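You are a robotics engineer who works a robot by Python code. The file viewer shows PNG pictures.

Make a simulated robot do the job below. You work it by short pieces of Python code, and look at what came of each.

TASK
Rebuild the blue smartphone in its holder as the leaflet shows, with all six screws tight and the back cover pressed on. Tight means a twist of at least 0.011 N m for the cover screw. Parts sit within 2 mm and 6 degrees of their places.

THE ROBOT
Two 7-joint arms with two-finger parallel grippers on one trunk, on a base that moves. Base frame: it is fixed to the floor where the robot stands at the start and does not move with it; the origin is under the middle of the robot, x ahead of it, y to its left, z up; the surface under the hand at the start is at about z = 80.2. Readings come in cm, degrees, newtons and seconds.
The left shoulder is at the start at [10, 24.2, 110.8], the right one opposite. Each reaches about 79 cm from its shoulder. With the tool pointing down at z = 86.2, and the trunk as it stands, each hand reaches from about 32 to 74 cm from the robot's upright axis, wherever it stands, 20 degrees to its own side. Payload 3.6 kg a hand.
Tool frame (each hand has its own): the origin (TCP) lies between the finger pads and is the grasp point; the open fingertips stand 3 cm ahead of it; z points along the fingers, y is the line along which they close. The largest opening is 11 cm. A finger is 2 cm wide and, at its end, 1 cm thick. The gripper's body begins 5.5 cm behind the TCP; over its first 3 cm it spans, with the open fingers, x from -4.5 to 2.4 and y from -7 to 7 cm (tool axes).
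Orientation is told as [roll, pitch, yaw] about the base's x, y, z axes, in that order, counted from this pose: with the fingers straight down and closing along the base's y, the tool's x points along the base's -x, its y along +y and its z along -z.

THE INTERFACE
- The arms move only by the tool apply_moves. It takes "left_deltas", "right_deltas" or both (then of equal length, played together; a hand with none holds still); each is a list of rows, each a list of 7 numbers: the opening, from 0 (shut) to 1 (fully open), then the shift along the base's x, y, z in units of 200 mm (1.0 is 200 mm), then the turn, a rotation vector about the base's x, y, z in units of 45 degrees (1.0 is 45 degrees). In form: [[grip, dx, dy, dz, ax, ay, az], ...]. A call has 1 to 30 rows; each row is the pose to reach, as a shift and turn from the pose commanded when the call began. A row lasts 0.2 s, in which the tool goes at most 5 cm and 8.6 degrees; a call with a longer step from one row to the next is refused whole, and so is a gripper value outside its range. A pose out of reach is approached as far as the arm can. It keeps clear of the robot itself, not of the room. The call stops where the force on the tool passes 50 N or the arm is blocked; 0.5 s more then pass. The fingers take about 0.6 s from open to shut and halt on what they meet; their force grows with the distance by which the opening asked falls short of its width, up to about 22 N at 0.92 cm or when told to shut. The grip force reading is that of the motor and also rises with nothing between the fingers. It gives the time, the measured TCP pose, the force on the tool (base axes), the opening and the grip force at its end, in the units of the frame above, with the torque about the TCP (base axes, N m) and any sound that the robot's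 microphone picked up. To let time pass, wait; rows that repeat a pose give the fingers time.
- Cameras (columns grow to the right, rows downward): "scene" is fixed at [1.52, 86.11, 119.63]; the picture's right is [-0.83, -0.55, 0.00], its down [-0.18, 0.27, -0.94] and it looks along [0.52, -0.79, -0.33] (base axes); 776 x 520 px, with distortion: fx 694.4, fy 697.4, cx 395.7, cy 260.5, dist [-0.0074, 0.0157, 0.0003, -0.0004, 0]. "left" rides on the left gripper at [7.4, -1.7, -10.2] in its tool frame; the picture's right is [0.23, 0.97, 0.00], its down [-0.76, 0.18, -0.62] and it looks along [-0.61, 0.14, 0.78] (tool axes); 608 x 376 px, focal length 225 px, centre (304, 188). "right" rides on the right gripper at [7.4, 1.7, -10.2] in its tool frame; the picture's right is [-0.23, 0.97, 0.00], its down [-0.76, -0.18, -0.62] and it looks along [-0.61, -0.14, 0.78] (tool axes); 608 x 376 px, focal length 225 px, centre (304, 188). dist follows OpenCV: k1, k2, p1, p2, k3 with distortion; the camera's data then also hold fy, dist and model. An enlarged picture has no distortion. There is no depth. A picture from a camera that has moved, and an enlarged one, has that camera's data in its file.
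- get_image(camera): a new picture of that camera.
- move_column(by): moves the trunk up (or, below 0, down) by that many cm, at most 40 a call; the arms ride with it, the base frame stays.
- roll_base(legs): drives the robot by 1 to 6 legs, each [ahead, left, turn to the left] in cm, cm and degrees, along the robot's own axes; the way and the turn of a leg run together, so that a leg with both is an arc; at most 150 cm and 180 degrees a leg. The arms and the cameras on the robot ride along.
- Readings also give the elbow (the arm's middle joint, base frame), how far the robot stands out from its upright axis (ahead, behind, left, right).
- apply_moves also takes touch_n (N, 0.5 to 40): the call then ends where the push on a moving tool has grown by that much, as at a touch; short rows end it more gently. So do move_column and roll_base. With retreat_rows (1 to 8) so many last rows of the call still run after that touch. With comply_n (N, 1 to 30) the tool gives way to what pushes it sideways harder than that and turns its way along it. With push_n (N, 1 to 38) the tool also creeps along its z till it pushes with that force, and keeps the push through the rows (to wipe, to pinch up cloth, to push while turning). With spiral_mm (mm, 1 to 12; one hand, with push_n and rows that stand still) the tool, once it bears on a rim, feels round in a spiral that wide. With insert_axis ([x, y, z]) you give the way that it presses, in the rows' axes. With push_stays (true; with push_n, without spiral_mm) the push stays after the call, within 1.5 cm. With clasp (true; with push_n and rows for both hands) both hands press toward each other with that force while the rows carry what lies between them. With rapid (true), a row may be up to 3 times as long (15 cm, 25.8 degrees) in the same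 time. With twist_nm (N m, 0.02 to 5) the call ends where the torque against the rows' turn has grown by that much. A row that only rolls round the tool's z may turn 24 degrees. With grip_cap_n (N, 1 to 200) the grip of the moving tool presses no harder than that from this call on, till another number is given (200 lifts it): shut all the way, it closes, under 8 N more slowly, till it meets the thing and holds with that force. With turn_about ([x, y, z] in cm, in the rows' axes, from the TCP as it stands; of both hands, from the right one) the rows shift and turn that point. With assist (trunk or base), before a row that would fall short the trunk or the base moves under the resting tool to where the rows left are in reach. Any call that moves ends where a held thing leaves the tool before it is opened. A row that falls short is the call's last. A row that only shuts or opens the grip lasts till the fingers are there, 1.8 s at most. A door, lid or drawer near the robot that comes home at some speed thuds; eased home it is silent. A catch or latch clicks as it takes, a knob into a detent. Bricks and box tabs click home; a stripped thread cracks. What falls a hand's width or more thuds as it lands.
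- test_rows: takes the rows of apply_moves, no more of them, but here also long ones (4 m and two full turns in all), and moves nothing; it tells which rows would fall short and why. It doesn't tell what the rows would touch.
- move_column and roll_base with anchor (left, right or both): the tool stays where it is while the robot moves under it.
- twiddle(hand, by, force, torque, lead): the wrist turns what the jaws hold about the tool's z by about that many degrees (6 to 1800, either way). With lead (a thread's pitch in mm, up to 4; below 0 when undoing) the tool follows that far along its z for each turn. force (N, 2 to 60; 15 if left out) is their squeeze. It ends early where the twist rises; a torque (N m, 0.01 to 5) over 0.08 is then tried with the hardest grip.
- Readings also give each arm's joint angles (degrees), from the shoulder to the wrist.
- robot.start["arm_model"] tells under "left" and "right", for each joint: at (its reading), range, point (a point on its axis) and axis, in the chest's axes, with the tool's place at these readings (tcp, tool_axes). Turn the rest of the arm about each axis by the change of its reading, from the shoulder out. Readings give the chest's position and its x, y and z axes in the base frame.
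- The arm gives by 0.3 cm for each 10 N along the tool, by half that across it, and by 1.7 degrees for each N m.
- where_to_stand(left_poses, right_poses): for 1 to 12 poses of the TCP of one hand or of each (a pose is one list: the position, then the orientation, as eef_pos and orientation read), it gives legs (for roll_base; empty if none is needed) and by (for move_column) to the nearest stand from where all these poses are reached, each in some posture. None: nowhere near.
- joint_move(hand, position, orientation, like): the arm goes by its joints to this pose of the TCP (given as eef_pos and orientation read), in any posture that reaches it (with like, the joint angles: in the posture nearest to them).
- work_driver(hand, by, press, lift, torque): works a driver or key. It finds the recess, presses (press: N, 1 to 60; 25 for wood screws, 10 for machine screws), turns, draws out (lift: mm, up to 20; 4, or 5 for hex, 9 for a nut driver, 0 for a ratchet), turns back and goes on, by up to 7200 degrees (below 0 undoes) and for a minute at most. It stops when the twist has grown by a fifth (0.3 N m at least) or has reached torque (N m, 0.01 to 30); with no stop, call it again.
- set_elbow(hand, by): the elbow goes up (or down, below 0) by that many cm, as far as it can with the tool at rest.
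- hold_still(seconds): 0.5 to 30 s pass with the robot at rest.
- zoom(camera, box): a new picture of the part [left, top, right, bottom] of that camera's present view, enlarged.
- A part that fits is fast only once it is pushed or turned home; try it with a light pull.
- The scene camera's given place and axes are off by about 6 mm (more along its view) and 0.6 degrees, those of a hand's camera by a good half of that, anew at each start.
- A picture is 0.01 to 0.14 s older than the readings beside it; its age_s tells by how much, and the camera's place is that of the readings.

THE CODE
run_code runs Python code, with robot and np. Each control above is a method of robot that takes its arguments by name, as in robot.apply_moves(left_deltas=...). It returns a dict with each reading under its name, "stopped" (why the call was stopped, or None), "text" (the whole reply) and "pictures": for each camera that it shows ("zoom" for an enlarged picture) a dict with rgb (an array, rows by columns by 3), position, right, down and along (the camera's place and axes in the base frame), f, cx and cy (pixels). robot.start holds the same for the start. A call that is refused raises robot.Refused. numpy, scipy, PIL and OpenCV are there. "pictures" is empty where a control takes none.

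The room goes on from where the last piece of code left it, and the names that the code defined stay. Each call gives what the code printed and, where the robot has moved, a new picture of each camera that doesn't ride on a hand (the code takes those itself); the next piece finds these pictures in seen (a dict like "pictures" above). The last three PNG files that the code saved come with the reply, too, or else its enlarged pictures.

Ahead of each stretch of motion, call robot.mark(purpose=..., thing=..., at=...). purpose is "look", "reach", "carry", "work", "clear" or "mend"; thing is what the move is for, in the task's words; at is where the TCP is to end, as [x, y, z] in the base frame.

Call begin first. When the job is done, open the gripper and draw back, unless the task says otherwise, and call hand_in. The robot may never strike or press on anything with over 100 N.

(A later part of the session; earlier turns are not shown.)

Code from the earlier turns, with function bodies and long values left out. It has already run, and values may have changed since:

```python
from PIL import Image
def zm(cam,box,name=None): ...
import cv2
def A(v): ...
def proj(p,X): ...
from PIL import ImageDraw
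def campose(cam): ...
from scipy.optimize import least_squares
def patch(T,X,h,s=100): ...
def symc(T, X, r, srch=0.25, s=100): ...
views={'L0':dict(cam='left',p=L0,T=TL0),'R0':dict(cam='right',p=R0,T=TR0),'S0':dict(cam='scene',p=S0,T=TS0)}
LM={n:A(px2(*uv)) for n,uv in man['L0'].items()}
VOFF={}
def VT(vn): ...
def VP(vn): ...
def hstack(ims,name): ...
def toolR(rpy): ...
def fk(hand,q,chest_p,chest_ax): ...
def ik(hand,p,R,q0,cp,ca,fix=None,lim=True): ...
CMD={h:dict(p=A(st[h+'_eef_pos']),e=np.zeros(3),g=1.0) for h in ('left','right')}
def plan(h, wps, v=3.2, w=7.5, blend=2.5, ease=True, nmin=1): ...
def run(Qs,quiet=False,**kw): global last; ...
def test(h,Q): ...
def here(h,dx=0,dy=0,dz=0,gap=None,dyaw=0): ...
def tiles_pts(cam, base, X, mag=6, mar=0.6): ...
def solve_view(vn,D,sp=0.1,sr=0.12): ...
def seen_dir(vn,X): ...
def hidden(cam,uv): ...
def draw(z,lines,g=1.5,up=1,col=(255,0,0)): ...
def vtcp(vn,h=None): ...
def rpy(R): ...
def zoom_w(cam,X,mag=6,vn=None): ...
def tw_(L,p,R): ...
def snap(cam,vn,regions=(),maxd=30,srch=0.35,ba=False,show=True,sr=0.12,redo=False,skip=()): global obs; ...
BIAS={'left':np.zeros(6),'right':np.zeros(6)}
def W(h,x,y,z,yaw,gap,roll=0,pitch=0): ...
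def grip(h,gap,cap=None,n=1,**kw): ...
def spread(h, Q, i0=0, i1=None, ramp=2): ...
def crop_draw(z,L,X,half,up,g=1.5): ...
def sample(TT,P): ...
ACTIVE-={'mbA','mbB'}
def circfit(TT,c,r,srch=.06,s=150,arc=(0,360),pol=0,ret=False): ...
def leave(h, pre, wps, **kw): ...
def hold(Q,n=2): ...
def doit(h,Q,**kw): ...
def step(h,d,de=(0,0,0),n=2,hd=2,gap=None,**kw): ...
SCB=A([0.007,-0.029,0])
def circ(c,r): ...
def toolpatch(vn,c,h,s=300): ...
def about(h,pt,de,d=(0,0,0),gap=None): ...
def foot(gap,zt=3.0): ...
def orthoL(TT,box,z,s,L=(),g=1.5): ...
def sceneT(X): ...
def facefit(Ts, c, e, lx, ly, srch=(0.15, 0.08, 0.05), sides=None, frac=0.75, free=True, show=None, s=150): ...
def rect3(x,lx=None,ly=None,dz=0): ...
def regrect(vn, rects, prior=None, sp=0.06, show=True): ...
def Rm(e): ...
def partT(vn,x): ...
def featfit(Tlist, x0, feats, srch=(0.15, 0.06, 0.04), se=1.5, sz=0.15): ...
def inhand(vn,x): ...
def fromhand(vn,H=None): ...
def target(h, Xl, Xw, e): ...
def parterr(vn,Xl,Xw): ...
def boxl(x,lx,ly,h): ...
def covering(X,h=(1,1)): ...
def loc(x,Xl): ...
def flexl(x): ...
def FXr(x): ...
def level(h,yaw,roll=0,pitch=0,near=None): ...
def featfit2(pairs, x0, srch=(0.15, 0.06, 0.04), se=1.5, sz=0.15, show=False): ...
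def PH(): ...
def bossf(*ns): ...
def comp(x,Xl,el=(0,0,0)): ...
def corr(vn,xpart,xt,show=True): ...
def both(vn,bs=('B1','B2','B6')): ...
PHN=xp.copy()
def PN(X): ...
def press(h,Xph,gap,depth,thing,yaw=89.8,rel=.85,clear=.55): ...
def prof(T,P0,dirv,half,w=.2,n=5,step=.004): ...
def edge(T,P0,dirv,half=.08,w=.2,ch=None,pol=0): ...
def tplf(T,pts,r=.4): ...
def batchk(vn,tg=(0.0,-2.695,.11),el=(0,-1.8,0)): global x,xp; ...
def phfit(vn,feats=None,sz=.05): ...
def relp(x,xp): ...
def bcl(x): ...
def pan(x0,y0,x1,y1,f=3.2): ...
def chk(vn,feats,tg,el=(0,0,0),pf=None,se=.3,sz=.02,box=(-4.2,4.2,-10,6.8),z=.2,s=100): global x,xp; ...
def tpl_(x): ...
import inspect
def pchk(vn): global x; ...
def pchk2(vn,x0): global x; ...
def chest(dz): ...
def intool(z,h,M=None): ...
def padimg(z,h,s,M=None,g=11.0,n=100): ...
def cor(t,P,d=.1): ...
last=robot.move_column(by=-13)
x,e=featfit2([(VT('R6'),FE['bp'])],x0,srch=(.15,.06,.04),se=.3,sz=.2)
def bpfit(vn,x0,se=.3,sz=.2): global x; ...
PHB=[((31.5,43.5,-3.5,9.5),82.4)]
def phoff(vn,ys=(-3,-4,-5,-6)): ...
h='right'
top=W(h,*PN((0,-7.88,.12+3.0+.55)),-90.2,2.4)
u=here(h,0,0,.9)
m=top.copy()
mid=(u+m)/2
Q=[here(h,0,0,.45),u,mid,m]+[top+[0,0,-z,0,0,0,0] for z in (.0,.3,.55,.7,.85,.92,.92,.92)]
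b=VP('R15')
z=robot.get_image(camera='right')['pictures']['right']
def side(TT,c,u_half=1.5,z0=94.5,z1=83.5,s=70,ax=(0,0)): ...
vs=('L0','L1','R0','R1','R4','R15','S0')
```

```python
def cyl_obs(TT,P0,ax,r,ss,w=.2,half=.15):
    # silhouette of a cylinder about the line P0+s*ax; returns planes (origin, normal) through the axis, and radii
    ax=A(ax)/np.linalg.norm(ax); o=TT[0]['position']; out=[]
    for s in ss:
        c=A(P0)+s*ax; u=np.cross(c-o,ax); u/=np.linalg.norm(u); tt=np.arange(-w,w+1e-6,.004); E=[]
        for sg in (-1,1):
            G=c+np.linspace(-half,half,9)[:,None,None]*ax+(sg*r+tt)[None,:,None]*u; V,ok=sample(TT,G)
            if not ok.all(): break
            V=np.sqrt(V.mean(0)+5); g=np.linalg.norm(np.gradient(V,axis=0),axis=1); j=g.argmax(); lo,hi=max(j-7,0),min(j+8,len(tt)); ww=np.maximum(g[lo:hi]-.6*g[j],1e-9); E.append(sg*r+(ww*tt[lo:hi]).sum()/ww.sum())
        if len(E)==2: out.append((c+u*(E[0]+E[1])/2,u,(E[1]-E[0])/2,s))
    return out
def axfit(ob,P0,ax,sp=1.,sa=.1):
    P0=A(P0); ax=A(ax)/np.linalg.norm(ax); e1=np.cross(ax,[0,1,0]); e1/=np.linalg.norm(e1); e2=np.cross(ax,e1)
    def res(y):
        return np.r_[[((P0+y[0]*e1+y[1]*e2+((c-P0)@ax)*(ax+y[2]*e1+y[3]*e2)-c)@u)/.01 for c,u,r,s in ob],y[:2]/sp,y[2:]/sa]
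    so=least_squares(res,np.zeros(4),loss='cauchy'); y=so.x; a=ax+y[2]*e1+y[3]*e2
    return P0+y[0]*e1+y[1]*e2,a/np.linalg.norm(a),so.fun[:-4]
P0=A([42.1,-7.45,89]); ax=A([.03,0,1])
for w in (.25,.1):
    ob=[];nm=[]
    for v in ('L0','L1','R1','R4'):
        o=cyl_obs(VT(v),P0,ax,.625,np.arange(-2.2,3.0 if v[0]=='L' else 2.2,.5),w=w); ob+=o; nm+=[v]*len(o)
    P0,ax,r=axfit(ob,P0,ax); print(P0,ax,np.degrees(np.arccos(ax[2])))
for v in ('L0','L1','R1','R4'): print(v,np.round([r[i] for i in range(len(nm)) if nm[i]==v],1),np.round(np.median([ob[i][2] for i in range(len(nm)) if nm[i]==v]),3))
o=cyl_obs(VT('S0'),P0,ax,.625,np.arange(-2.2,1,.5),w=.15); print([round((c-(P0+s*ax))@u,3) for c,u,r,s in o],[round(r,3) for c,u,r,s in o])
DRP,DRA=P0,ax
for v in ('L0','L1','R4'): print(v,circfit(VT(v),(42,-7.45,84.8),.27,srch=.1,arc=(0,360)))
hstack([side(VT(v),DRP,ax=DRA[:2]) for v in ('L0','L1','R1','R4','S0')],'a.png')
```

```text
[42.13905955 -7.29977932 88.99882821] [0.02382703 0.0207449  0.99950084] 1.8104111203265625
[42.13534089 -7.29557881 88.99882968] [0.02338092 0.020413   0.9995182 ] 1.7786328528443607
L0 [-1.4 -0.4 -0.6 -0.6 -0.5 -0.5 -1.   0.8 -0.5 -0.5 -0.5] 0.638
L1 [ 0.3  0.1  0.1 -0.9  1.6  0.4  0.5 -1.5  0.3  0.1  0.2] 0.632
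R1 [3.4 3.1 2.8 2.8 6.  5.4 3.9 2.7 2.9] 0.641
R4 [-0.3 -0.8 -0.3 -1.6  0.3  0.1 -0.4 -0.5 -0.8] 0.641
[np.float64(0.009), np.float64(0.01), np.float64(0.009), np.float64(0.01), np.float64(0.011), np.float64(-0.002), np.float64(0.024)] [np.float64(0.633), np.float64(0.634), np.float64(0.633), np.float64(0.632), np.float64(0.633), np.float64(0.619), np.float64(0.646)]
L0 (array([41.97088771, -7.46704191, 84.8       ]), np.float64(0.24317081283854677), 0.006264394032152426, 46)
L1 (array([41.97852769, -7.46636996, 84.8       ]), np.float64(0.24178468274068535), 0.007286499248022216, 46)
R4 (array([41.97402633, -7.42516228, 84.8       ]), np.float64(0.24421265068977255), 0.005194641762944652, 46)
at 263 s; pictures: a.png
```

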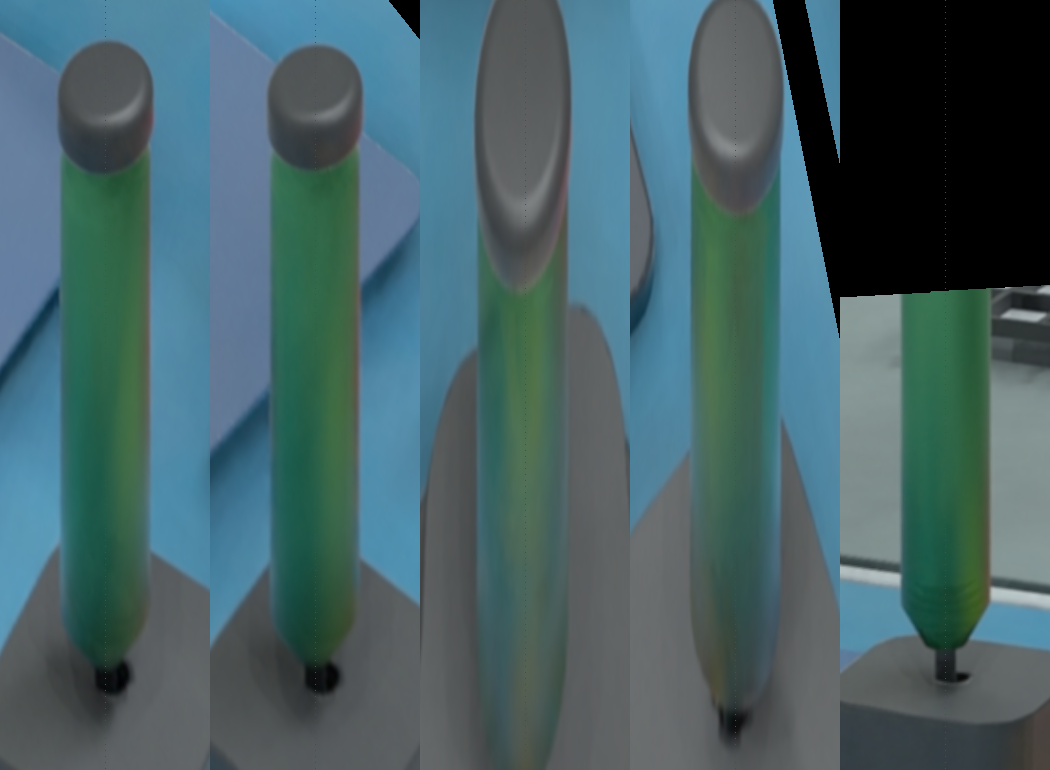

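```python
q0=A(last['right_joint angles'])
for dz in (-13,-6,0):
    cp,ca=chest(dz); q=q0
    for P in ((42.1,-7.3,98),(42.1,-7.3,89.5),(32.1,-11,91),(32.1,-5.8,91),(34.4,.6,92),(34.4,14.4,92),(40.6,14.4,92)):
        q,er=ik('right',A(P),toolR((0,0,-30)),q,cp,ca); print(dz,P,np.round(q),round(er,2),np.round(fk('right',q,cp,ca)[2][3]))
for P in ((42.1,-7.3,98),(32.1,-11,91),(32.1,-5.8,91),(34.4,14.4,92)):
    for yaw in (0,-90):
        Q=plan('right',[W('right',38,0,98,-90,2),W('right',*P,yaw,2)]); print(P,yaw,test('right',Q))
print(covering((32.1,-8.4,81.7),(.3,.3)),covering((32.1,-5.8,81.7),(.3,.3)),covering((32.1,-11,81.7),(.3,.3)))
```

```text
-13 (42.1, -7.3, 98) [ 129.   25.  -97.  105. -102.  106. -105.] 0.0 [ 34. -35. 117.]
-13 (42.1, -7.3, 89.5) [ 120.   26. -101.  109. -109.   98.  -98.] 0.0 [ 35. -35. 112.]
-13 (32.1, -11, 91) [ 122.   35.  -97.  133. -109.   99.  -84.] 0.0 [ 33. -40. 113.]
-13 (32.1, -5.8, 91) [ 121.   24.  -95.  127. -109.   99.  -79.] 0.0 [ 35. -34. 113.]
-13 (34.4, 0.6, 92) [ 121.   13.  -94.  114. -107.  100.  -81.] 0.0 [ 36. -28. 114.]
-13 (34.4, 14.4, 92) [ 121.  -13.  -94.   86. -106.  101.  -84.] 0.0 [ 35. -14. 113.]
-13 (40.6, 14.4, 92) [ 120.  -14.  -97.   73. -105.  102.  -97.] 0.0 [ 35. -14. 113.]
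-6 (42.1, -7.3, 98) [ 119.   24. -104.  104. -105.   96. -103.] 0.0 [ 33. -34. 121.]
-6 (42.1, -7.3, 89.5) [ 110.   23. -108.  104. -112.   88.  -97.] 0.0 [ 34. -34. 116.]
-6 (32.1, -11, 91) [ 112.   33. -107.  129. -117.   90.  -82.] 0.0 [ 31. -39. 117.]
-6 (32.1, -5.8, 91) [ 110.   23. -104.  124. -116.   91.  -78.] 0.0 [ 34. -34. 117.]
-6 (34.4, 0.6, 92) [ 110.   12. -102.  110. -113.   93.  -81.] 0.0 [ 35. -28. 117.]
-6 (34.4, 14.4, 92) [ 108.  -13. -100.   82. -111.   95.  -84.] 0.0 [ 34. -14. 116.]
-6 (40.6, 14.4, 92) [ 108.  -15. -102.   68. -109.   96.  -98.] 0.0 [ 33. -13. 115.]
0 (42.1, -7.3, 98) [ 110.   22. -108.   99. -107.   89. -102.] 0.0 [ 32. -33. 124.]
0 (42.1, -7.3, 89.5) [ 100.   20. -112.   95. -113.   81.  -99.] 0.0 [ 32. -32. 119.]
0 (32.1, -11, 91) [ 103.   31. -113.  122. -122.   83.  -82.] 0.0 [ 30. -38. 120.]
0 (32.1, -5.8, 91) [ 101.   22. -111.  117. -121.   85.  -79.] 0.0 [ 32. -33. 120.]
0 (34.4, 0.6, 92) [ 100.   10. -107.  104. -117.   87.  -82.] 0.0 [ 33. -27. 120.]
0 (34.4, 14.4, 92) [  97.  -15. -105.   75. -114.   90.  -87.] 0.0 [ 31. -14. 118.]
0 (40.6, 14.4, 92) [  96.  -18. -105.   58. -111.   91. -101.] 0.0 [ 31. -12. 117.]
(42.1, -7.3, 98) 0 every row is in reach
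(42.1, -7.3, 98) -90 every row is in reach
(32.1, -11, 91) 0 every row is in reach
(32.1, -11, 91) -90 every row is in reach
(32.1, -5.8, 91) 0 every row is in reach
(32.1, -5.8, 91) -90 every row is in reach
(34.4, 14.4, 92) 0 every row is in reach
(34.4, 14.4, 92) -90 every row is in reach
[('L1', [22.0, 21.0, 124.0]), ('R10', [40.0, 8.0, 96.0]), ('R11', [39.0, 8.0, 95.0]), ('R12', [39.0, 8.0, 94.0]), ('R13', [40.0, 8.0, 94.0]), ('R14', [39.0, 8.0, 95.0]), ('R15', [40.0, 7.0, 95.0])] [('L1', [22.0, 21.0, 124.0]), ('L51', [39.0, -8.0, 96.0]), ('L52', [39.0, -8.0, 96.0]), ('L53', [39.0, -7.0, 96.0]), ('L54', [39.0, -8.0, 96.0]), ('L56', [39.0, -7.0, 96.0]), ('R10', [40.0, 8.0, 96.0]), ('R11', [39.0, 8.0, 95.0]), ('R12', [39.0, 8.0, 94.0]), ('R13', [40.0, 8.0, 94.0]), ('R14', [39.0, 8.0, 95.0]), ('R15', [40.0, 7.0, 95.0])] [('L1', [22.0, 21.0, 124.0]), ('R10', [40.0, 8.0, 96.0]), ('R11', [39.0, 8.0, 95.0]), ('R12', [39.0, 8.0, 94.0]), ('R13', [40.0, 8.0, 94.0]), ('R14', [39.0, 8.0, 95.0]), ('R15', [40.0, 7.0, 95.0])]
at 263 s; pictures: scene
```

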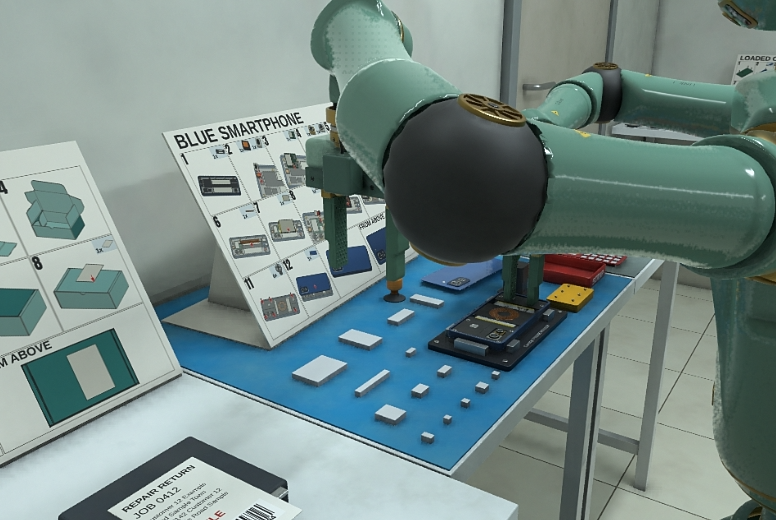

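```python
h='right'
def DR(z): return DRP+DRA*(z-DRP[2])/DRA[2]
BIAS[h]=A([.19,0,-.05,.05,0,.1])
g=DR(89.3)+[0,-.05,0]
wp=lambda z:W(h,*(DR(z)+[0,-.05,0]),0,3.2,-.9,1.35)
Q=leave(h,[(0,0,.6),(0,0,1.6)],[here(h,.3,-.3,9,gap=3.2),np.r_[wp(100)[:2]+[-.8,1.3],99.8,wp(99)[3:]],wp(98.5),wp(89.3)],blend=2)
n=len(Q); Q=spread(h,Q,2,n-6)
for q in Q: print(np.round(q,1))
print(test(h,Q))
```

```text
[ 37.7   0.7  85.7   0.    0.  -90.1   2.4]
[ 37.7   0.7  86.7   0.    0.  -90.1   2.4]
[ 37.8   0.6  87.9   0.    0.1 -86.6   2.5]
[ 37.9   0.5  90.4  -0.1   0.2 -79.7   2.8]
[ 38.1   0.3  93.3  -0.1   0.3 -72.8   3.1]
[ 38.4  -0.3  94.5  -0.2   0.4 -65.8   3.2]
[ 38.7  -0.8  95.1  -0.3   0.5 -58.9   3.2]
[ 39.   -1.3  95.6  -0.3   0.6 -51.9   3.2]
[ 39.3  -1.7  96.   -0.4   0.7 -45.    3.2]
[ 39.6  -2.2  96.5  -0.5   0.8 -38.1   3.2]
[ 39.9  -2.7  96.9  -0.5   0.9 -31.1   3.2]
[ 40.2  -3.2  97.4  -0.6   1.  -24.2   3.2]
[ 40.5  -3.7  97.8  -0.7   1.1 -17.2   3.2]
[ 40.8  -4.2  98.3  -0.7   1.2 -10.3   3.2]
[41.1 -4.7 98.7 -0.8  1.3 -3.4  3.2]
[41.4 -5.2 99.1 -0.8  1.4  0.1  3.2]
[41.8 -5.9 99.4 -0.8  1.4  0.1  3.2]
[42.5 -7.1 97.5 -0.8  1.4  0.1  3.2]
[42.5 -7.2 94.5 -0.8  1.4  0.1  3.2]
[42.4 -7.3 91.9 -0.8  1.4  0.1  3.2]
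[42.4 -7.3 90.1 -0.8  1.4  0.1  3.2]
[42.3 -7.3 89.2 -0.8  1.4  0.1  3.2]
every row is in reach
at 263 s; pictures: scene
```

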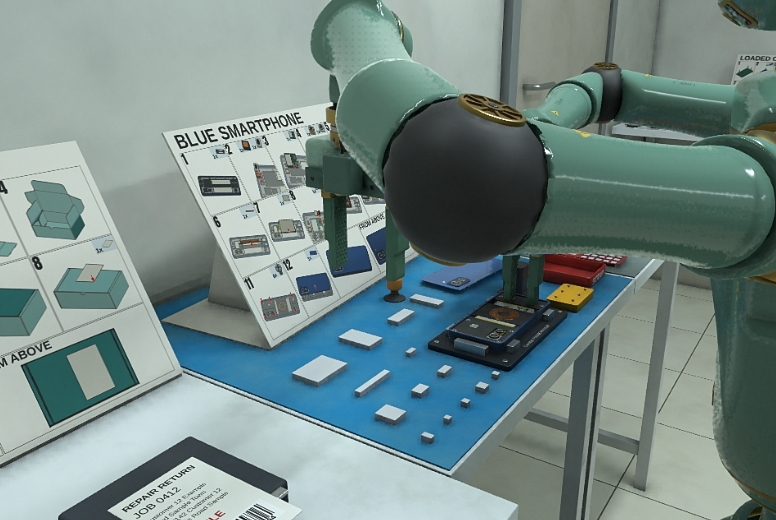

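```python
Q2=np.concatenate([Q[:-5],A([wp(98.6),wp(97.4),wp(95.5),wp(93.2),wp(91.2),wp(89.9),wp(89.3),wp(89.3),wp(89.3)])]); Q2[4:,6]=3.8; Q2[-5:,6]=3.0
robot.mark(purpose='reach',thing='screwdriver',at=g.tolist())
doit(h,Q2)
snap('right','R16',[((38.5,45.5,-11,-4),84.8)]); b=VP('R16'); views['R16']['T']+=tiles_pts('right',b,[DR(z) for z in (86,87,88,89,90,91)])
p,R=vtcp('R16'); print('driver axis in tool at z=0, 8:',np.round(R.T@(DR(89.3)-p),3),np.round(R.T@(DR(81.3)-p),3))
o=cyl_obs(VT('R16'),DRP,DRA,.637,np.arange(-2.5,1.6,.5),w=.2); print([(s,round((c-(DRP+s*DRA))@u,3),round(r,3)) for c,u,r,s in o])
z=robot.get_image(camera='right')['pictures']['right']; Image.fromarray(z['rgb']).resize((1216,752),Image.BICUBIC).save('b.png')
hstack([side(VT('R16'),DRP,u_half=3,ax=DRA[:2],z0=92,z1=82)],'a.png')
```

```text
t 268.2 stop=None | right p[42.32, -7.32, 89.13] o[-0.8, 1.7, 0.0] F[-0.4, 0.5, -0.5] gap 3.02 gf 0.0 right joints allow a turn about the tool's z of: [330.0, -40.0]
R16 {'HS3': 0.05} tcp [42.279 -7.259 88.947] [-0.74  1.59 -0.02] minus cmd [-0.053  0.08  -0.303]
driver axis in tool at z=0, 8: [ 0.147 -0.035 -0.349] [ 0.112 -0.095  7.654]
[(np.float64(-2.5), np.float64(-0.125), np.float64(0.646)), (np.float64(-2.0), np.float64(-0.126), np.float64(0.646)), (np.float64(-1.5), np.float64(-0.108), np.float64(0.62)), (np.float64(-1.0), np.float64(-0.131), np.float64(0.638)), (np.float64(-0.5), np.float64(-0.137), np.float64(0.642)), (np.float64(0.0), np.float64(-0.139), np.float64(0.64)), (np.float64(0.5), np.float64(-0.136), np.float64(0.637)), (np.float64(1.0), np.float64(-0.138), np.float64(0.637)), (np.float64(1.5), np.float64(-0.14), np.float64(0.638))]
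at 268 s; pictures: scene, b.png, a.png
```

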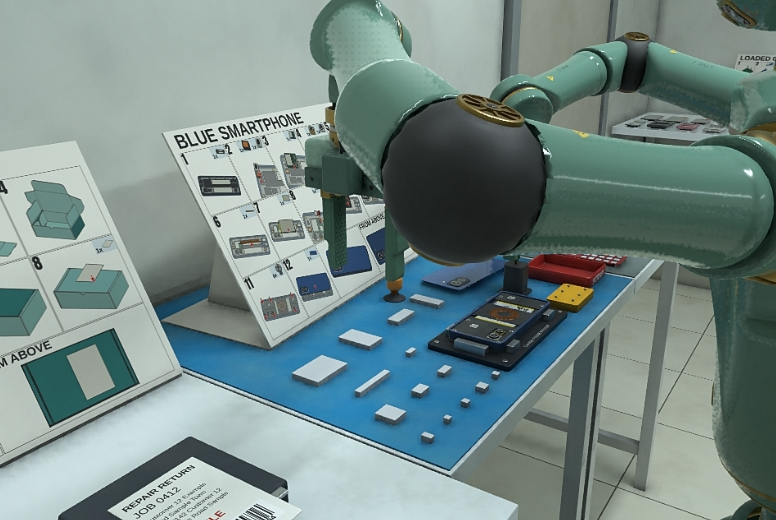

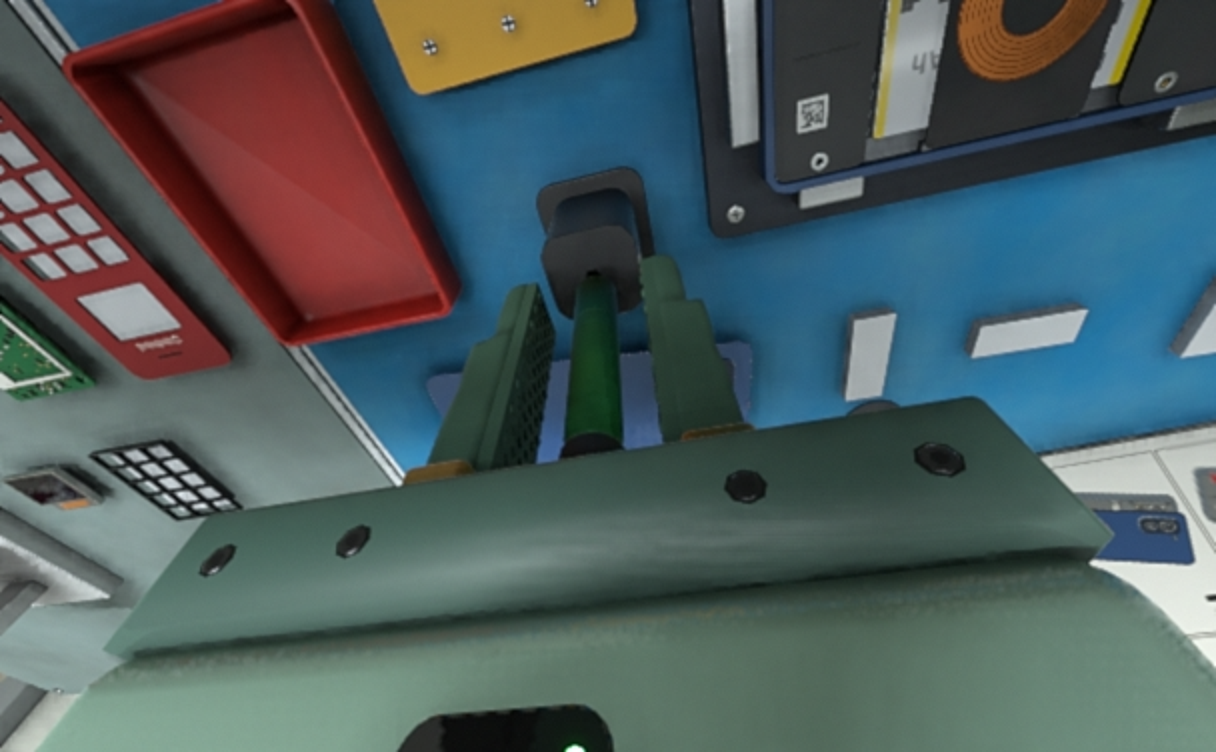

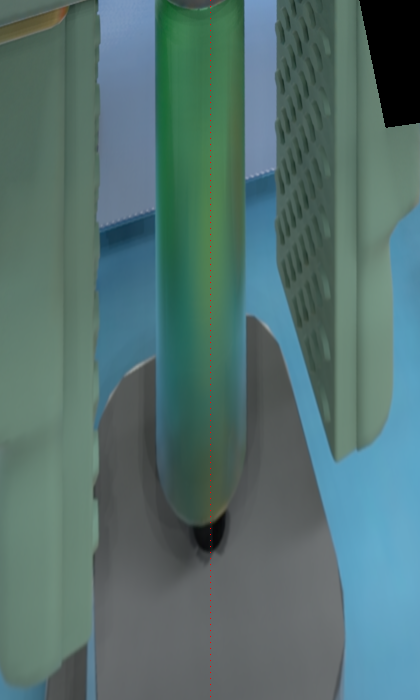

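```python
HOLE={'B1':(3.1,5.85),'B2':(3.1,2.1),'B3':(3.1,-7.95),'B4':(-3.1,5.85),'B5':(-3.1,2.1),'B6':(-3.1,-7.95)}
CI={n:(PN((*HOLE[n],.125)),.27,-1) for n in HOLE}
for n in ('HS1','HS2','HS3','HS4'): CI[n]=(LM[n]-[0,0,.04],.29,-1)
for n in ('S1','S2','S3'): CI[n]=(LM[n].copy(),.19,0)
CI['coil']=(PN((0,-2.36,.175)),.915,1)
def vis(vn,X,m=.4):
    b=VP(vn); uv=proj(b,A(X)); return (A(X)-b['position'])@b['along']>3 and (np.abs(uv-[304,188])<[300,184]).all() and not hidden(views[vn]['cam'],uv)
def addtiles(vn,XX,m=.6):
    TT=VT(vn); need=[X for X in XX if not sample(TT,(A(X)+A([[m,m,0],[m,-m,0],[-m,m,0],[-m,-m,0]]))[None])[1].all()] if TT else XX
    views[vn]['T']+=tiles_pts(views[vn]['cam'],VP(vn),need)
def symfind(TT,X,r,w):
    X,q=symc(TT,X,r*1.2,w); return X,q
def regc(vn,names=None,w=.25,tiles=True,sr=.12,show=True,pic=None,skip=()):
    names=[n for n in (names or CI) if vis(vn,CI[n][0]) and n not in skip]
    if tiles: addtiles(vn,[CI[n][0] for n in names])
    keep=dict(LM)
    for it in range(3):
        D={}; TT=VT(vn)
        for n in names:
            X,r,pol=CI[n]
            try:
                X0=X
                if it==0 and r<.5:
                    X0,q=symc(TT,X,r*1.15,w)
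                    if q<.4: continue
                elif it==0: continue
                c,rr,e,k=circfit(TT,X0,r,srch=.05 if it<2 else .035,pol=pol)
            except Exception as ex: continue
            if k>40 and abs(rr-r)<.035 and e<.009: D[n]=seen_dir(vn,c); LM[n]=X
        if not D: LM.clear(); LM.update(keep); print(vn,'nothing found'); return
        E=solve_view(vn,D,sr=sr,sp=.15)
    LM.clear(); LM.update(keep); p_,R_=vtcp(vn)
    if show: print(vn,{n:round(float(e*10),2) for n,e in E.items()},'tcp',np.round(p_,3),np.round(rpy(R_),2),'minus cmd',np.round(p_-views[vn]['cmd'][views[vn]['cam']][0],3))
    if pic: hstack([cv2.resize(patch(VT(vn),CI[n][0],.5,150).astype(np.uint8),(200,200)) for n in names][:9],pic)
    return E
regc('R16',pic='a.png')
p,R=vtcp('R16'); print('driver axis in tool at z=0, 8:',np.round(R.T@(DR(89.3)-p),3),np.round(R.T@(DR(81.3)-p),3))
o=cyl_obs(VT('R16'),DRP,DRA,.637,np.arange(-2.5,2.6,1),w=.2); print([(float(s),round(float((c-(DRP+s*DRA))@u),3)) for c,u,r,s in o])
```

```text
R16 {'B2': 0.1, 'B3': 0.07, 'HS3': 0.15, 'S2': 0.03, 'S3': 0.04} tcp [42.159 -7.319 89.203] [-0.64  1.55 -0.03] minus cmd [-0.173  0.02  -0.047]
driver axis in tool at z=0, 8: [ 0.019  0.029 -0.097] [-0.011 -0.045  7.907]
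[(-2.5, -0.031), (-1.5, -0.01), (-0.5, -0.039), (0.5, -0.037), (1.5, -0.04), (2.5, -0.041)]
at 268 s; pictures: a.png
```

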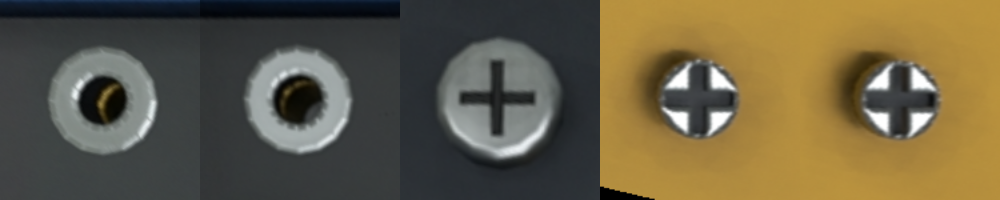

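```python
grip('right',0,cap=200,n=2); print(last['right_ft_torque'],last.get('right_mean force'))
snap('right','R17',[((38.5,45.5,-11,-4),84.8)],show=False); b=VP('R17'); views['R17']['T']+=tiles_pts('right',b,[DR(z) for z in (86,87,88,89,90,91)]); regc('R17')
o=cyl_obs(VT('R17'),DRP,DRA,.637,np.arange(-2.5,2.6,1),w=.2); print([(float(s),round(float((c-(DRP+s*DRA))@u),3),round(float(r),3)) for c,u,r,s in o])
hstack([side(VT('R17'),DRP,u_half=3,ax=DRA[:2],z0=92,z1=82)],'a.png')
```

```text
t 269.0 stop=None | right p[42.31, -7.29, 89.13] o[-0.9, 1.5, 0.0] F[-1.3, -0.4, 0.3] gap 1.3 gf 21.6 right joints allow a turn about the tool's z of: [330.0, -40.0]
[-0.04, 0.03, 0.02] [0.05, -0.43, 0.05]
R17 {'B2': 0.03, 'B3': 0.06, 'HS3': 0.09, 'S2': 0.04, 'S3': 0.01} tcp [42.161 -7.3   89.195] [-0.79  1.54 -0.06] minus cmd [-0.171  0.039 -0.055]
[(-2.5, 0.072, 0.561), (-1.5, 0.059, 0.578), (-0.5, 0.061, 0.58), (0.5, 0.064, 0.58), (1.5, 0.067, 0.579), (2.5, 0.069, 0.579)]
at 269 s; pictures: scene, a.png
```

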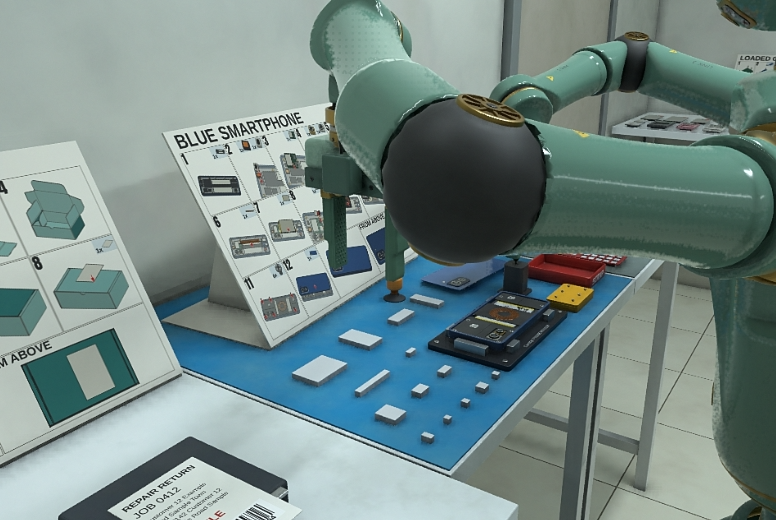

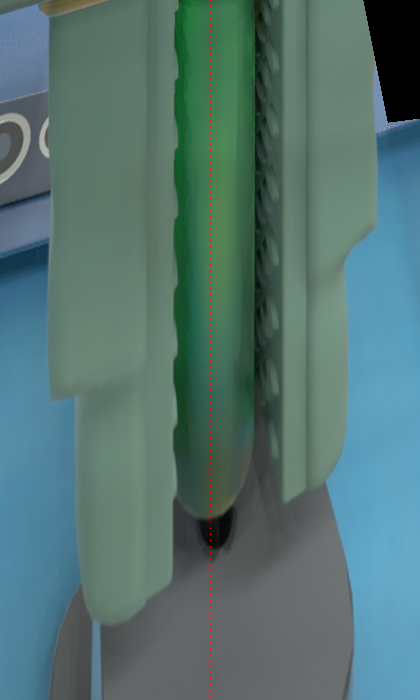

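```python
h='right'; BIAS[h]=A([.17,-.02,.03,0,-.15,.05])
DRH=dict(p=CMD[h]['p'].copy(),e=CMD[h]['e'].copy(),true=vtcp('R17'))
S1=LM['S1']
robot.mark(purpose='reach',thing='screw',at=[S1[0],S1[1],90.4])
Q=leave(h,[(0,0,.4),(0,0,1.3),(0,0,2.7),(0,0,4.2)],[here(h,0,0,6.3),W(h,38.5,-6.6,95.7,0,0),W(h,S1[0],S1[1],93.6,0,0),W(h,S1[0],S1[1],91.9,0,0)],blend=1.0,v=2.4)
for q in Q: print(np.round(q,1))
doit(h,hold(Q,2))
snap('right','R18',[((30.5,37,-12.5,-4),81.7)],show=False); regc('R18')
p,R=vtcp('R18')
zh=zoom_w('right',p+R@A([0,0,8.8]),vn='R18'); zs=sceneT(p+R@A([0,0,8.8]))[0]
L=tw_([[(0,0,3),(0,0,9)]],p,R)
hstack([draw(zh,L,up=1.38).crop((0,0,839,518)),draw(zs,L,up=1).crop((0,0,776,518))],'a.png')
```

```text
[42.3 -7.3 89.6 -0.8  1.4  0.1  0. ]
[42.3 -7.3 90.6 -0.8  1.4  0.1  0. ]
[42.3 -7.3 92.  -0.8  1.4  0.1  0. ]
[42.3 -7.3 93.4 -0.8  1.4  0.1  0. ]
[42.3 -7.3 94.2 -0.8  1.4  0.1  0. ]
[41.8 -7.2 95.5 -0.7  1.1  0.1  0. ]
[39.9 -6.9 95.7 -0.3  0.4  0.1  0. ]
[38.1 -6.5 95.4 -0.  -0.1  0.1  0. ]
[36.4 -6.2 94.5  0.  -0.2  0.   0. ]
[35.1 -5.9 93.5  0.  -0.2  0.   0. ]
[34.9 -5.8 92.5  0.  -0.2  0.   0. ]
[34.9 -5.8 91.9  0.  -0.2  0.   0. ]
t 271.9 stop=None | right p[34.93, -5.78, 91.94] o[-0.2, 0.2, -0.1] F[-0.8, -0.6, -1.0] gap 1.3 gf 21.8 right joints allow a turn about the tool's z of: [320.0, -60.0]
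R18 {'B1': 0.17, 'B2': 0.16, 'B3': 0.08, 'B4': 0.02, 'B5': 0.01, 'B6': 0.05, 'HS1': 0.1, 'HS2': 0.12, 'HS3': 0.03, 'HS4': 0.16, 'S1': 0.1, 'S2': 0.07, 'S3': 0.04, 'coil': 0.1} tcp [34.758 -5.858 91.896] [-0.11  0.16 -0.16] minus cmd [-0.139 -0.021 -0.034]
at 272 s; pictures: scene, a.png
```

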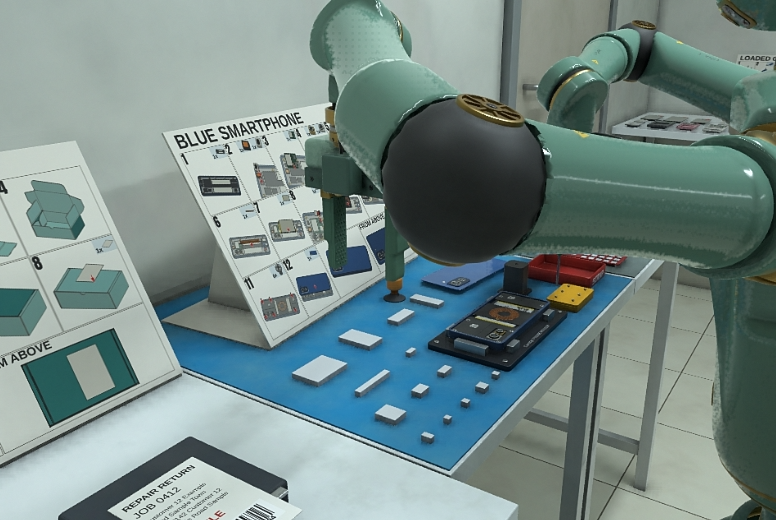

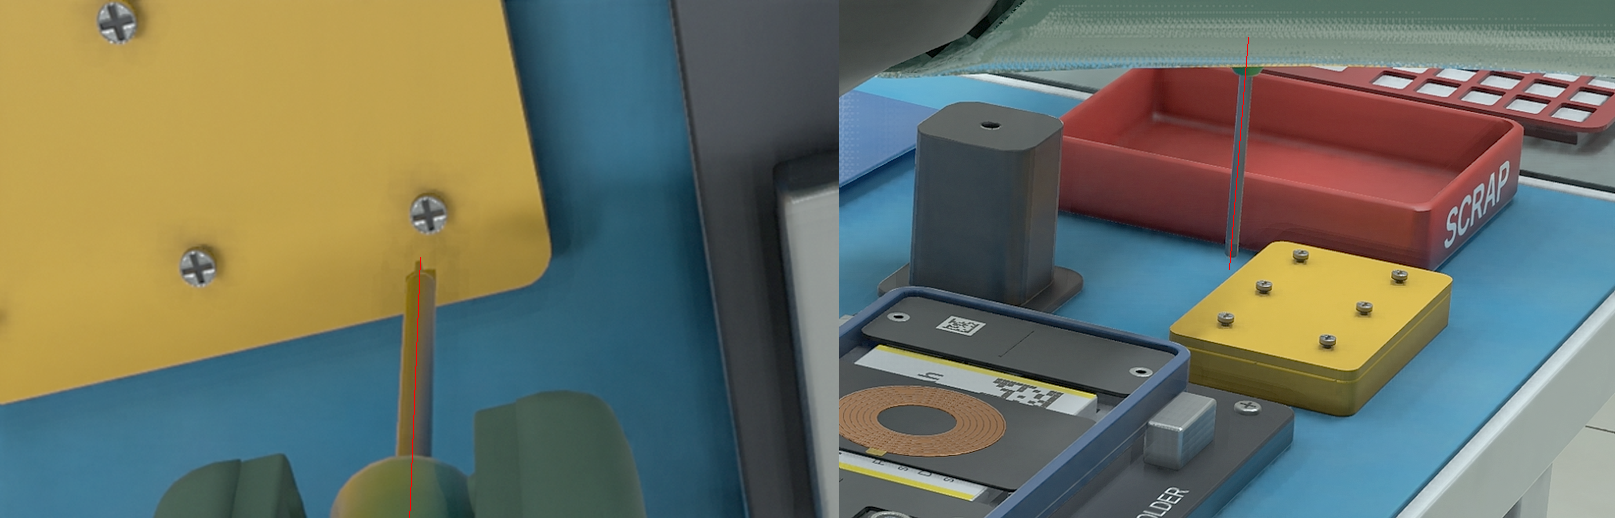

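```python
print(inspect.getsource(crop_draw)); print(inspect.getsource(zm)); print(SCB)
def crop(z,X,hw=40,up=8,L=(),g=1.3):
    u,v=proj(z,A(X)); im=np.asarray(z['rgb']); M=A([[up,0,(hw-u)*up],[0,up,(hw-v)*up]],float)
    o=cv2.warpAffine(im,M,(2*hw*up,2*hw*up),flags=cv2.INTER_CUBIC); o=Image.fromarray((255*(o/255.)**(1/g)).astype(np.uint8)); d=ImageDraw.Draw(o)
    for l in L: d.line([tuple((q-[u,v]+hw)*up) for q in proj(z,A(l))],fill=(255,0,0))
    return o
X=p+R@A([0,0,8.8]); L=tw_([[(0,0,7),(0,0,8)],[(0,0,9),(0,0,9.2)]],p,R)
hstack([crop(zh,X,L=L,hw=45,up=7),crop(zs,X,L=L,hw=35,up=9),crop(zs,LM['S1'],hw=35,up=9,L=[[LM['S1']+[0,0,.5],LM['S1']]])],'a.png')
```

```text
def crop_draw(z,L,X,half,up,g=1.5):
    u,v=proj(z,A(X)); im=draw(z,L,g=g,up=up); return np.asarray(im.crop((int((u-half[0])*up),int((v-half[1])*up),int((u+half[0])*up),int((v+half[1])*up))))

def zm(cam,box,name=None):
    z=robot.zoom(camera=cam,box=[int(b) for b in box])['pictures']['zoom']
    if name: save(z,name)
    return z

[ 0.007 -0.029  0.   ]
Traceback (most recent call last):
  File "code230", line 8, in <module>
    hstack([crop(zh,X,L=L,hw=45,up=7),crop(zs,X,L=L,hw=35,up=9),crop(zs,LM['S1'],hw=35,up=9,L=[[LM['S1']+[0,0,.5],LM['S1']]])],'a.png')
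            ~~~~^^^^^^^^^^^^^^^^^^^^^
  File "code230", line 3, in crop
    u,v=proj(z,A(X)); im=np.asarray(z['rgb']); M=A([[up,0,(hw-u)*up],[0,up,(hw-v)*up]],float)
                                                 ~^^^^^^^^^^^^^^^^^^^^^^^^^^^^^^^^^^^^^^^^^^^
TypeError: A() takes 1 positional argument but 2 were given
at 272 s; pictures: none, as the robot has not moved
```

```python
def crop(z,X,hw=40,up=8,L=(),g=1.3):
    u,v=proj(z,A(X)); im=np.asarray(z['rgb']); M=A([[up,0,(hw-u)*up],[0,up,(hw-v)*up]])
    o=cv2.warpAffine(im,M,(2*hw*up,2*hw*up),flags=cv2.INTER_CUBIC); o=Image.fromarray((255*(o/255.)**(1/g)).astype(np.uint8)); d=ImageDraw.Draw(o)
    for l in L: d.line([tuple((q-[u,v]+hw)*up) for q in proj(z,A(l))],fill=(255,0,0))
    return o
hstack([crop(zh,X,L=L,hw=45,up=7),crop(zs,X,L=L,hw=35,up=9),crop(zs,LM['S1'],hw=35,up=9,L=[[LM['S1']+[0,0,.5],LM['S1']]])],'a.png')
```

```text
at 272 s; pictures: a.png
```

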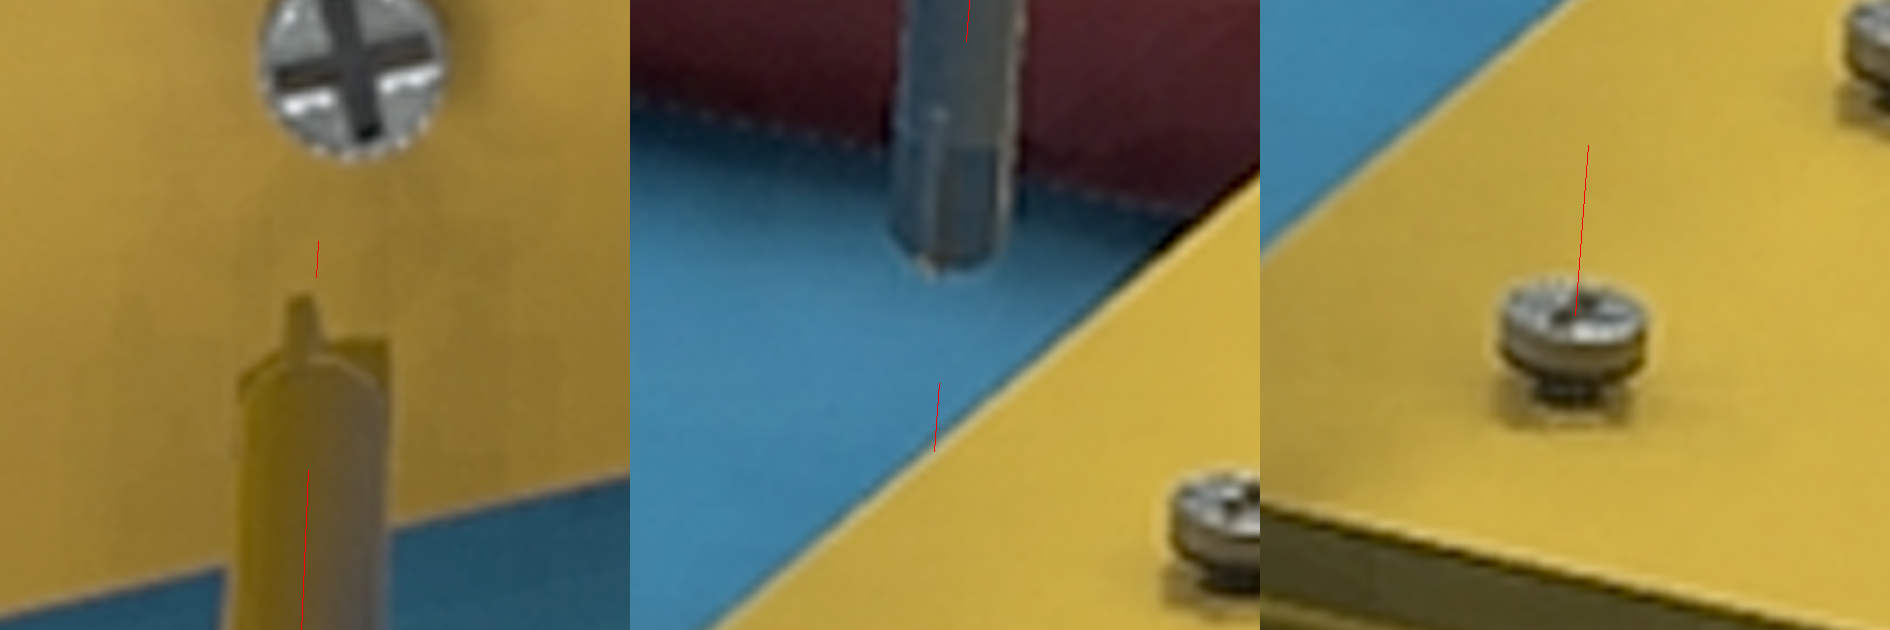

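```python
TIP=A([-.01,0,8.62])
T=VT('R18'); ims=[]
for n,X in (('S1',LM['S1']),('S2',LM['S2']),('S3',LM['S3']),('S4',(32.12,-5.81,81.7)),('S5',(32.11,-8.41,81.7)),('S6',(32.1,-11.01,81.7))):
    X0,q=symc(T,X,.22,.2); c,r,e,k=circfit(T,X0,.19,srch=.04); print(n,np.round(X0,3),round(q,2),np.round(c,3),round(r,3),round(e,4),k)
    if n in('S4','S5','S6'): CI[n]=(c.copy(),.19,0)
    ims.append(cv2.resize(patch(T,X0,.3,200).astype(np.uint8),(300,300),interpolation=cv2.INTER_CUBIC))
hstack(ims,'a.png')
p,R=vtcp('R18'); print('tip',p+R@TIP)
print(last['text'])
```

```text
S1 [34.729 -5.822 81.702] 0.62 [34.716 -5.814 81.702] 0.183 0.0041 45
S2 [34.721 -8.422 81.702] 0.59 [34.727 -8.419 81.702] 0.199 0.0034 52
S3 [ 34.712 -11.021  81.702] 0.56 [ 34.716 -11.018  81.702] 0.198 0.0049 53
S4 [32.128 -5.814 81.7  ] 0.69 [32.129 -5.814 81.7  ] 0.176 0.0036 58
S5 [32.121 -8.415 81.7  ] 0.66 [32.12  -8.412 81.7  ] 0.178 0.0044 53
S6 [ 32.113 -11.015  81.7  ] 0.67 [ 32.113 -11.008  81.7  ] 0.18 0.009 55
tip [34.74385956 -5.8748506  83.27597435]
time_s: 271.9
left_eef_pos: [41.05, 32.94, 98.96]
left_orientation: [0.3, 0.2, 90.0]
left_force: [0.1, -0.3, -0.6]
left_mean force: [0.2, -0.3, 0.07]
left_ft_torque: [-0.02, 0.01, 0.02]
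left_finger_gap: 5.98
left_grip_force: 0.1
left_joint angles: [130.3, 67.9, -95.1, 114.5, -119.5, 127.3, -87.4]
left_elbow: [20.45, 51.81, 111.16]
right_eef_pos: [34.93, -5.78, 91.94]
right_orientation: [-0.2, 0.2, -0.1]
right_force: [-0.8, -0.6, -1.0]
right_mean force: [0.05, 0.19, -0.73]
right_ft_torque: [0.02, -0.01, -0.01]
right_finger_gap: 1.3
right_grip_force: 21.8
right_joint angles: [125.8, 24.2, -98.9, 122.8, -104.3, 96.1, -113.1]
right_elbow: [34.87, -34.4, 115.13]
right joints allow a turn about the tool's z of: [320.0, -60.0]
trunk travel left (down, up): [-17.6, 58.7]
robot x, y, heading: [-5.04, 0.1, -0.0]
stands out: [51.9, 30.2, 58.7, 40.3]
chest position: [5.04, 0.06, 106.08]
chest axes: [[0.9597, -0.0017, -0.2811], [0.0018, 1.0, -0.0002], [0.2811, -0.0003, 0.9597]]
at 272 s; pictures: a.png
```

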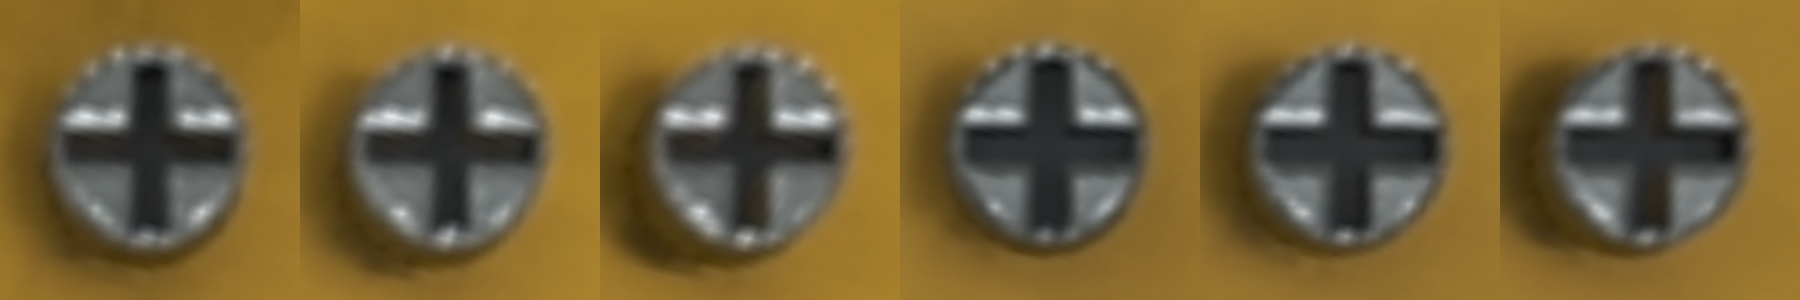

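```python
for n,X in (('S1',(34.727,-5.821)),('S2',(34.720,-8.421)),('S3',(34.713,-11.021)),('S4',(32.128,-5.814)),('S5',(32.121,-8.414)),('S6',(32.114,-11.014))): CI[n]=(A([*X,81.7]),.185,0)
RN=[18]; TL=[]
def tipchk(X,skip=(),pic=True,tip=None,hw=45):
    RN[0]+=1; vn='R%d'%RN[0]; snap('right',vn,[],show=False,skip=tuple(ACTIVE)) if False else None
    p_=campose('right'); views[vn]=dict(cam='right',p=p_,T=[],st=last,cmd={k:(CMD[k]['p'].copy(),CMD[k]['e'].copy()) for k in CMD}); VOFF[vn]=np.zeros(6)
    raw=vtcp(vn)[0]; views[vn]['T']+=tiles_pts('right',VP(vn),[A(X)])
    regc(vn,skip=skip,w=.35); p,R=vtcp(vn); t=p+R@(TIP if tip is None else tip); d=A(X)-t
    tc=CMD['right']['p']+toolR(CMD['right']['e'])@(TIP if tip is None else tip); TL.append((vn,tc,t))
    print(vn,'tip',np.round(t,3),'to go',np.round(d,3),'tip-cmd',np.round(t-tc,3))
    if pic:
        global zh,zs
        m=(t+A(X))/2; zh=zoom_w('right',m,vn=vn); zs=sceneT(m)[0]; L=[[A(X)+[0,0,-.5],A(X)+[0,0,-.3]]]
        hstack([crop(zh,m,hw=hw,up=630//(2*hw)),crop(zs,m,hw=35,up=9,L=L)],'a.png')
    return d
step('right',(-.01,.03,-1.3),n=3,hd=3)
d=tipchk(CI['S1'][0],skip=('S1',))
```

```text
t 273.2 stop=None | right p[34.84, -5.99, 90.61] o[0.1, -0.3, -0.1] F[-0.5, -0.1, -0.7] gap 1.3 gf 21.6 right joints allow a turn about the tool's z of: [320.0, -60.0]
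R19 {'B1': 0.08, 'B2': 0.09, 'B3': 0.01, 'B4': 0.02, 'B5': 0.03, 'B6': 0.07, 'HS3': 0.08, 'HS4': 0.16, 'S2': 0.08, 'S3': 0.08, 'coil': 0.12, 'S4': 0.04, 'S5': 0.02, 'S6': 0.01} tcp [34.671 -5.824 90.65 ] [ 0.16 -0.29 -0.07] minus cmd [-0.216 -0.017  0.02 ]
R19 tip [34.726 -5.8   82.03 ] to go [ 0.001 -0.021 -0.33 ] tip-cmd [-0.194  0.007  0.02 ]
at 273 s; pictures: scene, a.png
```

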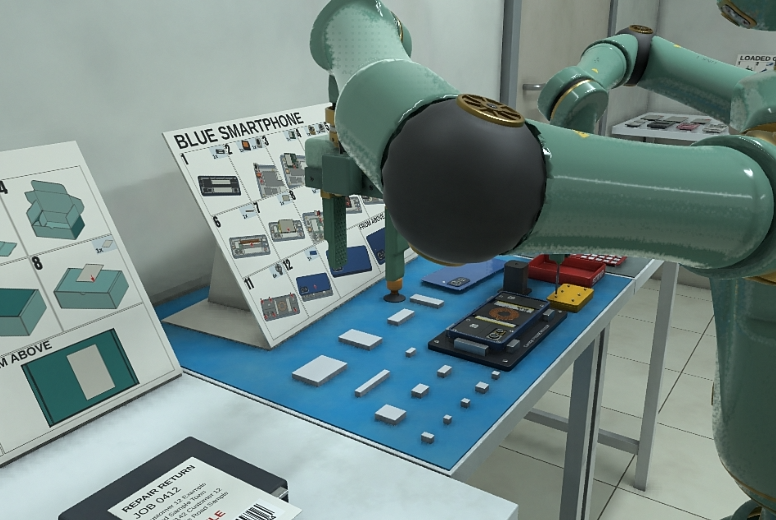

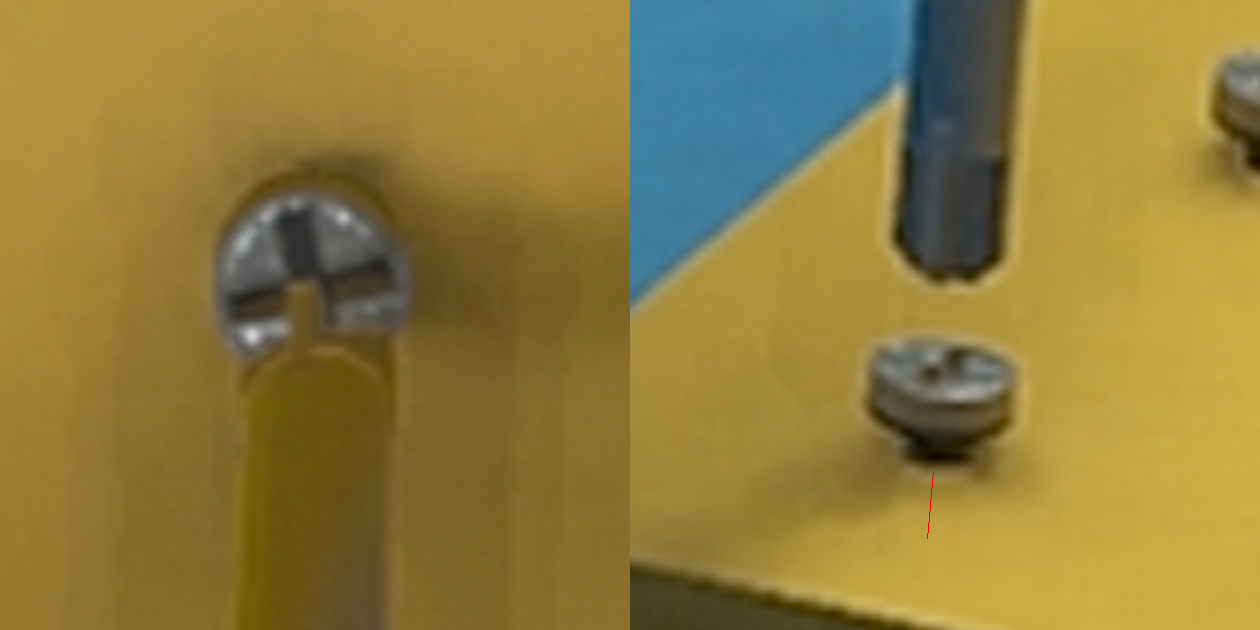

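```python
robot.mark(purpose='work',thing='screw',at=(CMD['right']['p']-[0,0,.47]).tolist())
step('right',(0,-.01,-.47),n=4,hd=2); print(last['right_mean force'],last.get('heard'))
d=tipchk(CI['S1'][0],skip=('S1',))
```

```text
t 274.5 stop=None | right p[34.83, -5.9, 90.14] o[0.1, -0.3, -0.1] F[0.4, -1.2, 0.0] gap 1.3 gf 21.7 right joints allow a turn about the tool's z of: [320.0, -60.0]
[-0.2, 0.04, 0.57] None
R20 {'B1': 0.07, 'B2': 0.08, 'B3': 0.04, 'B4': 0.03, 'B5': 0.04, 'B6': 0.07, 'HS3': 0.04, 'HS4': 0.14, 'S2': 0.12, 'S3': 0.08, 'coil': 0.11, 'S4': 0.02, 'S5': 0.01, 'S6': 0.05} tcp [34.669 -5.91  90.194] [ 0.2  -0.26 -0.08] minus cmd [-0.218 -0.093  0.034]
R20 tip [34.719 -5.881 81.574] to go [0.008 0.06  0.126] tip-cmd [-0.201 -0.064  0.034]
at 275 s; pictures: scene, a.png
```

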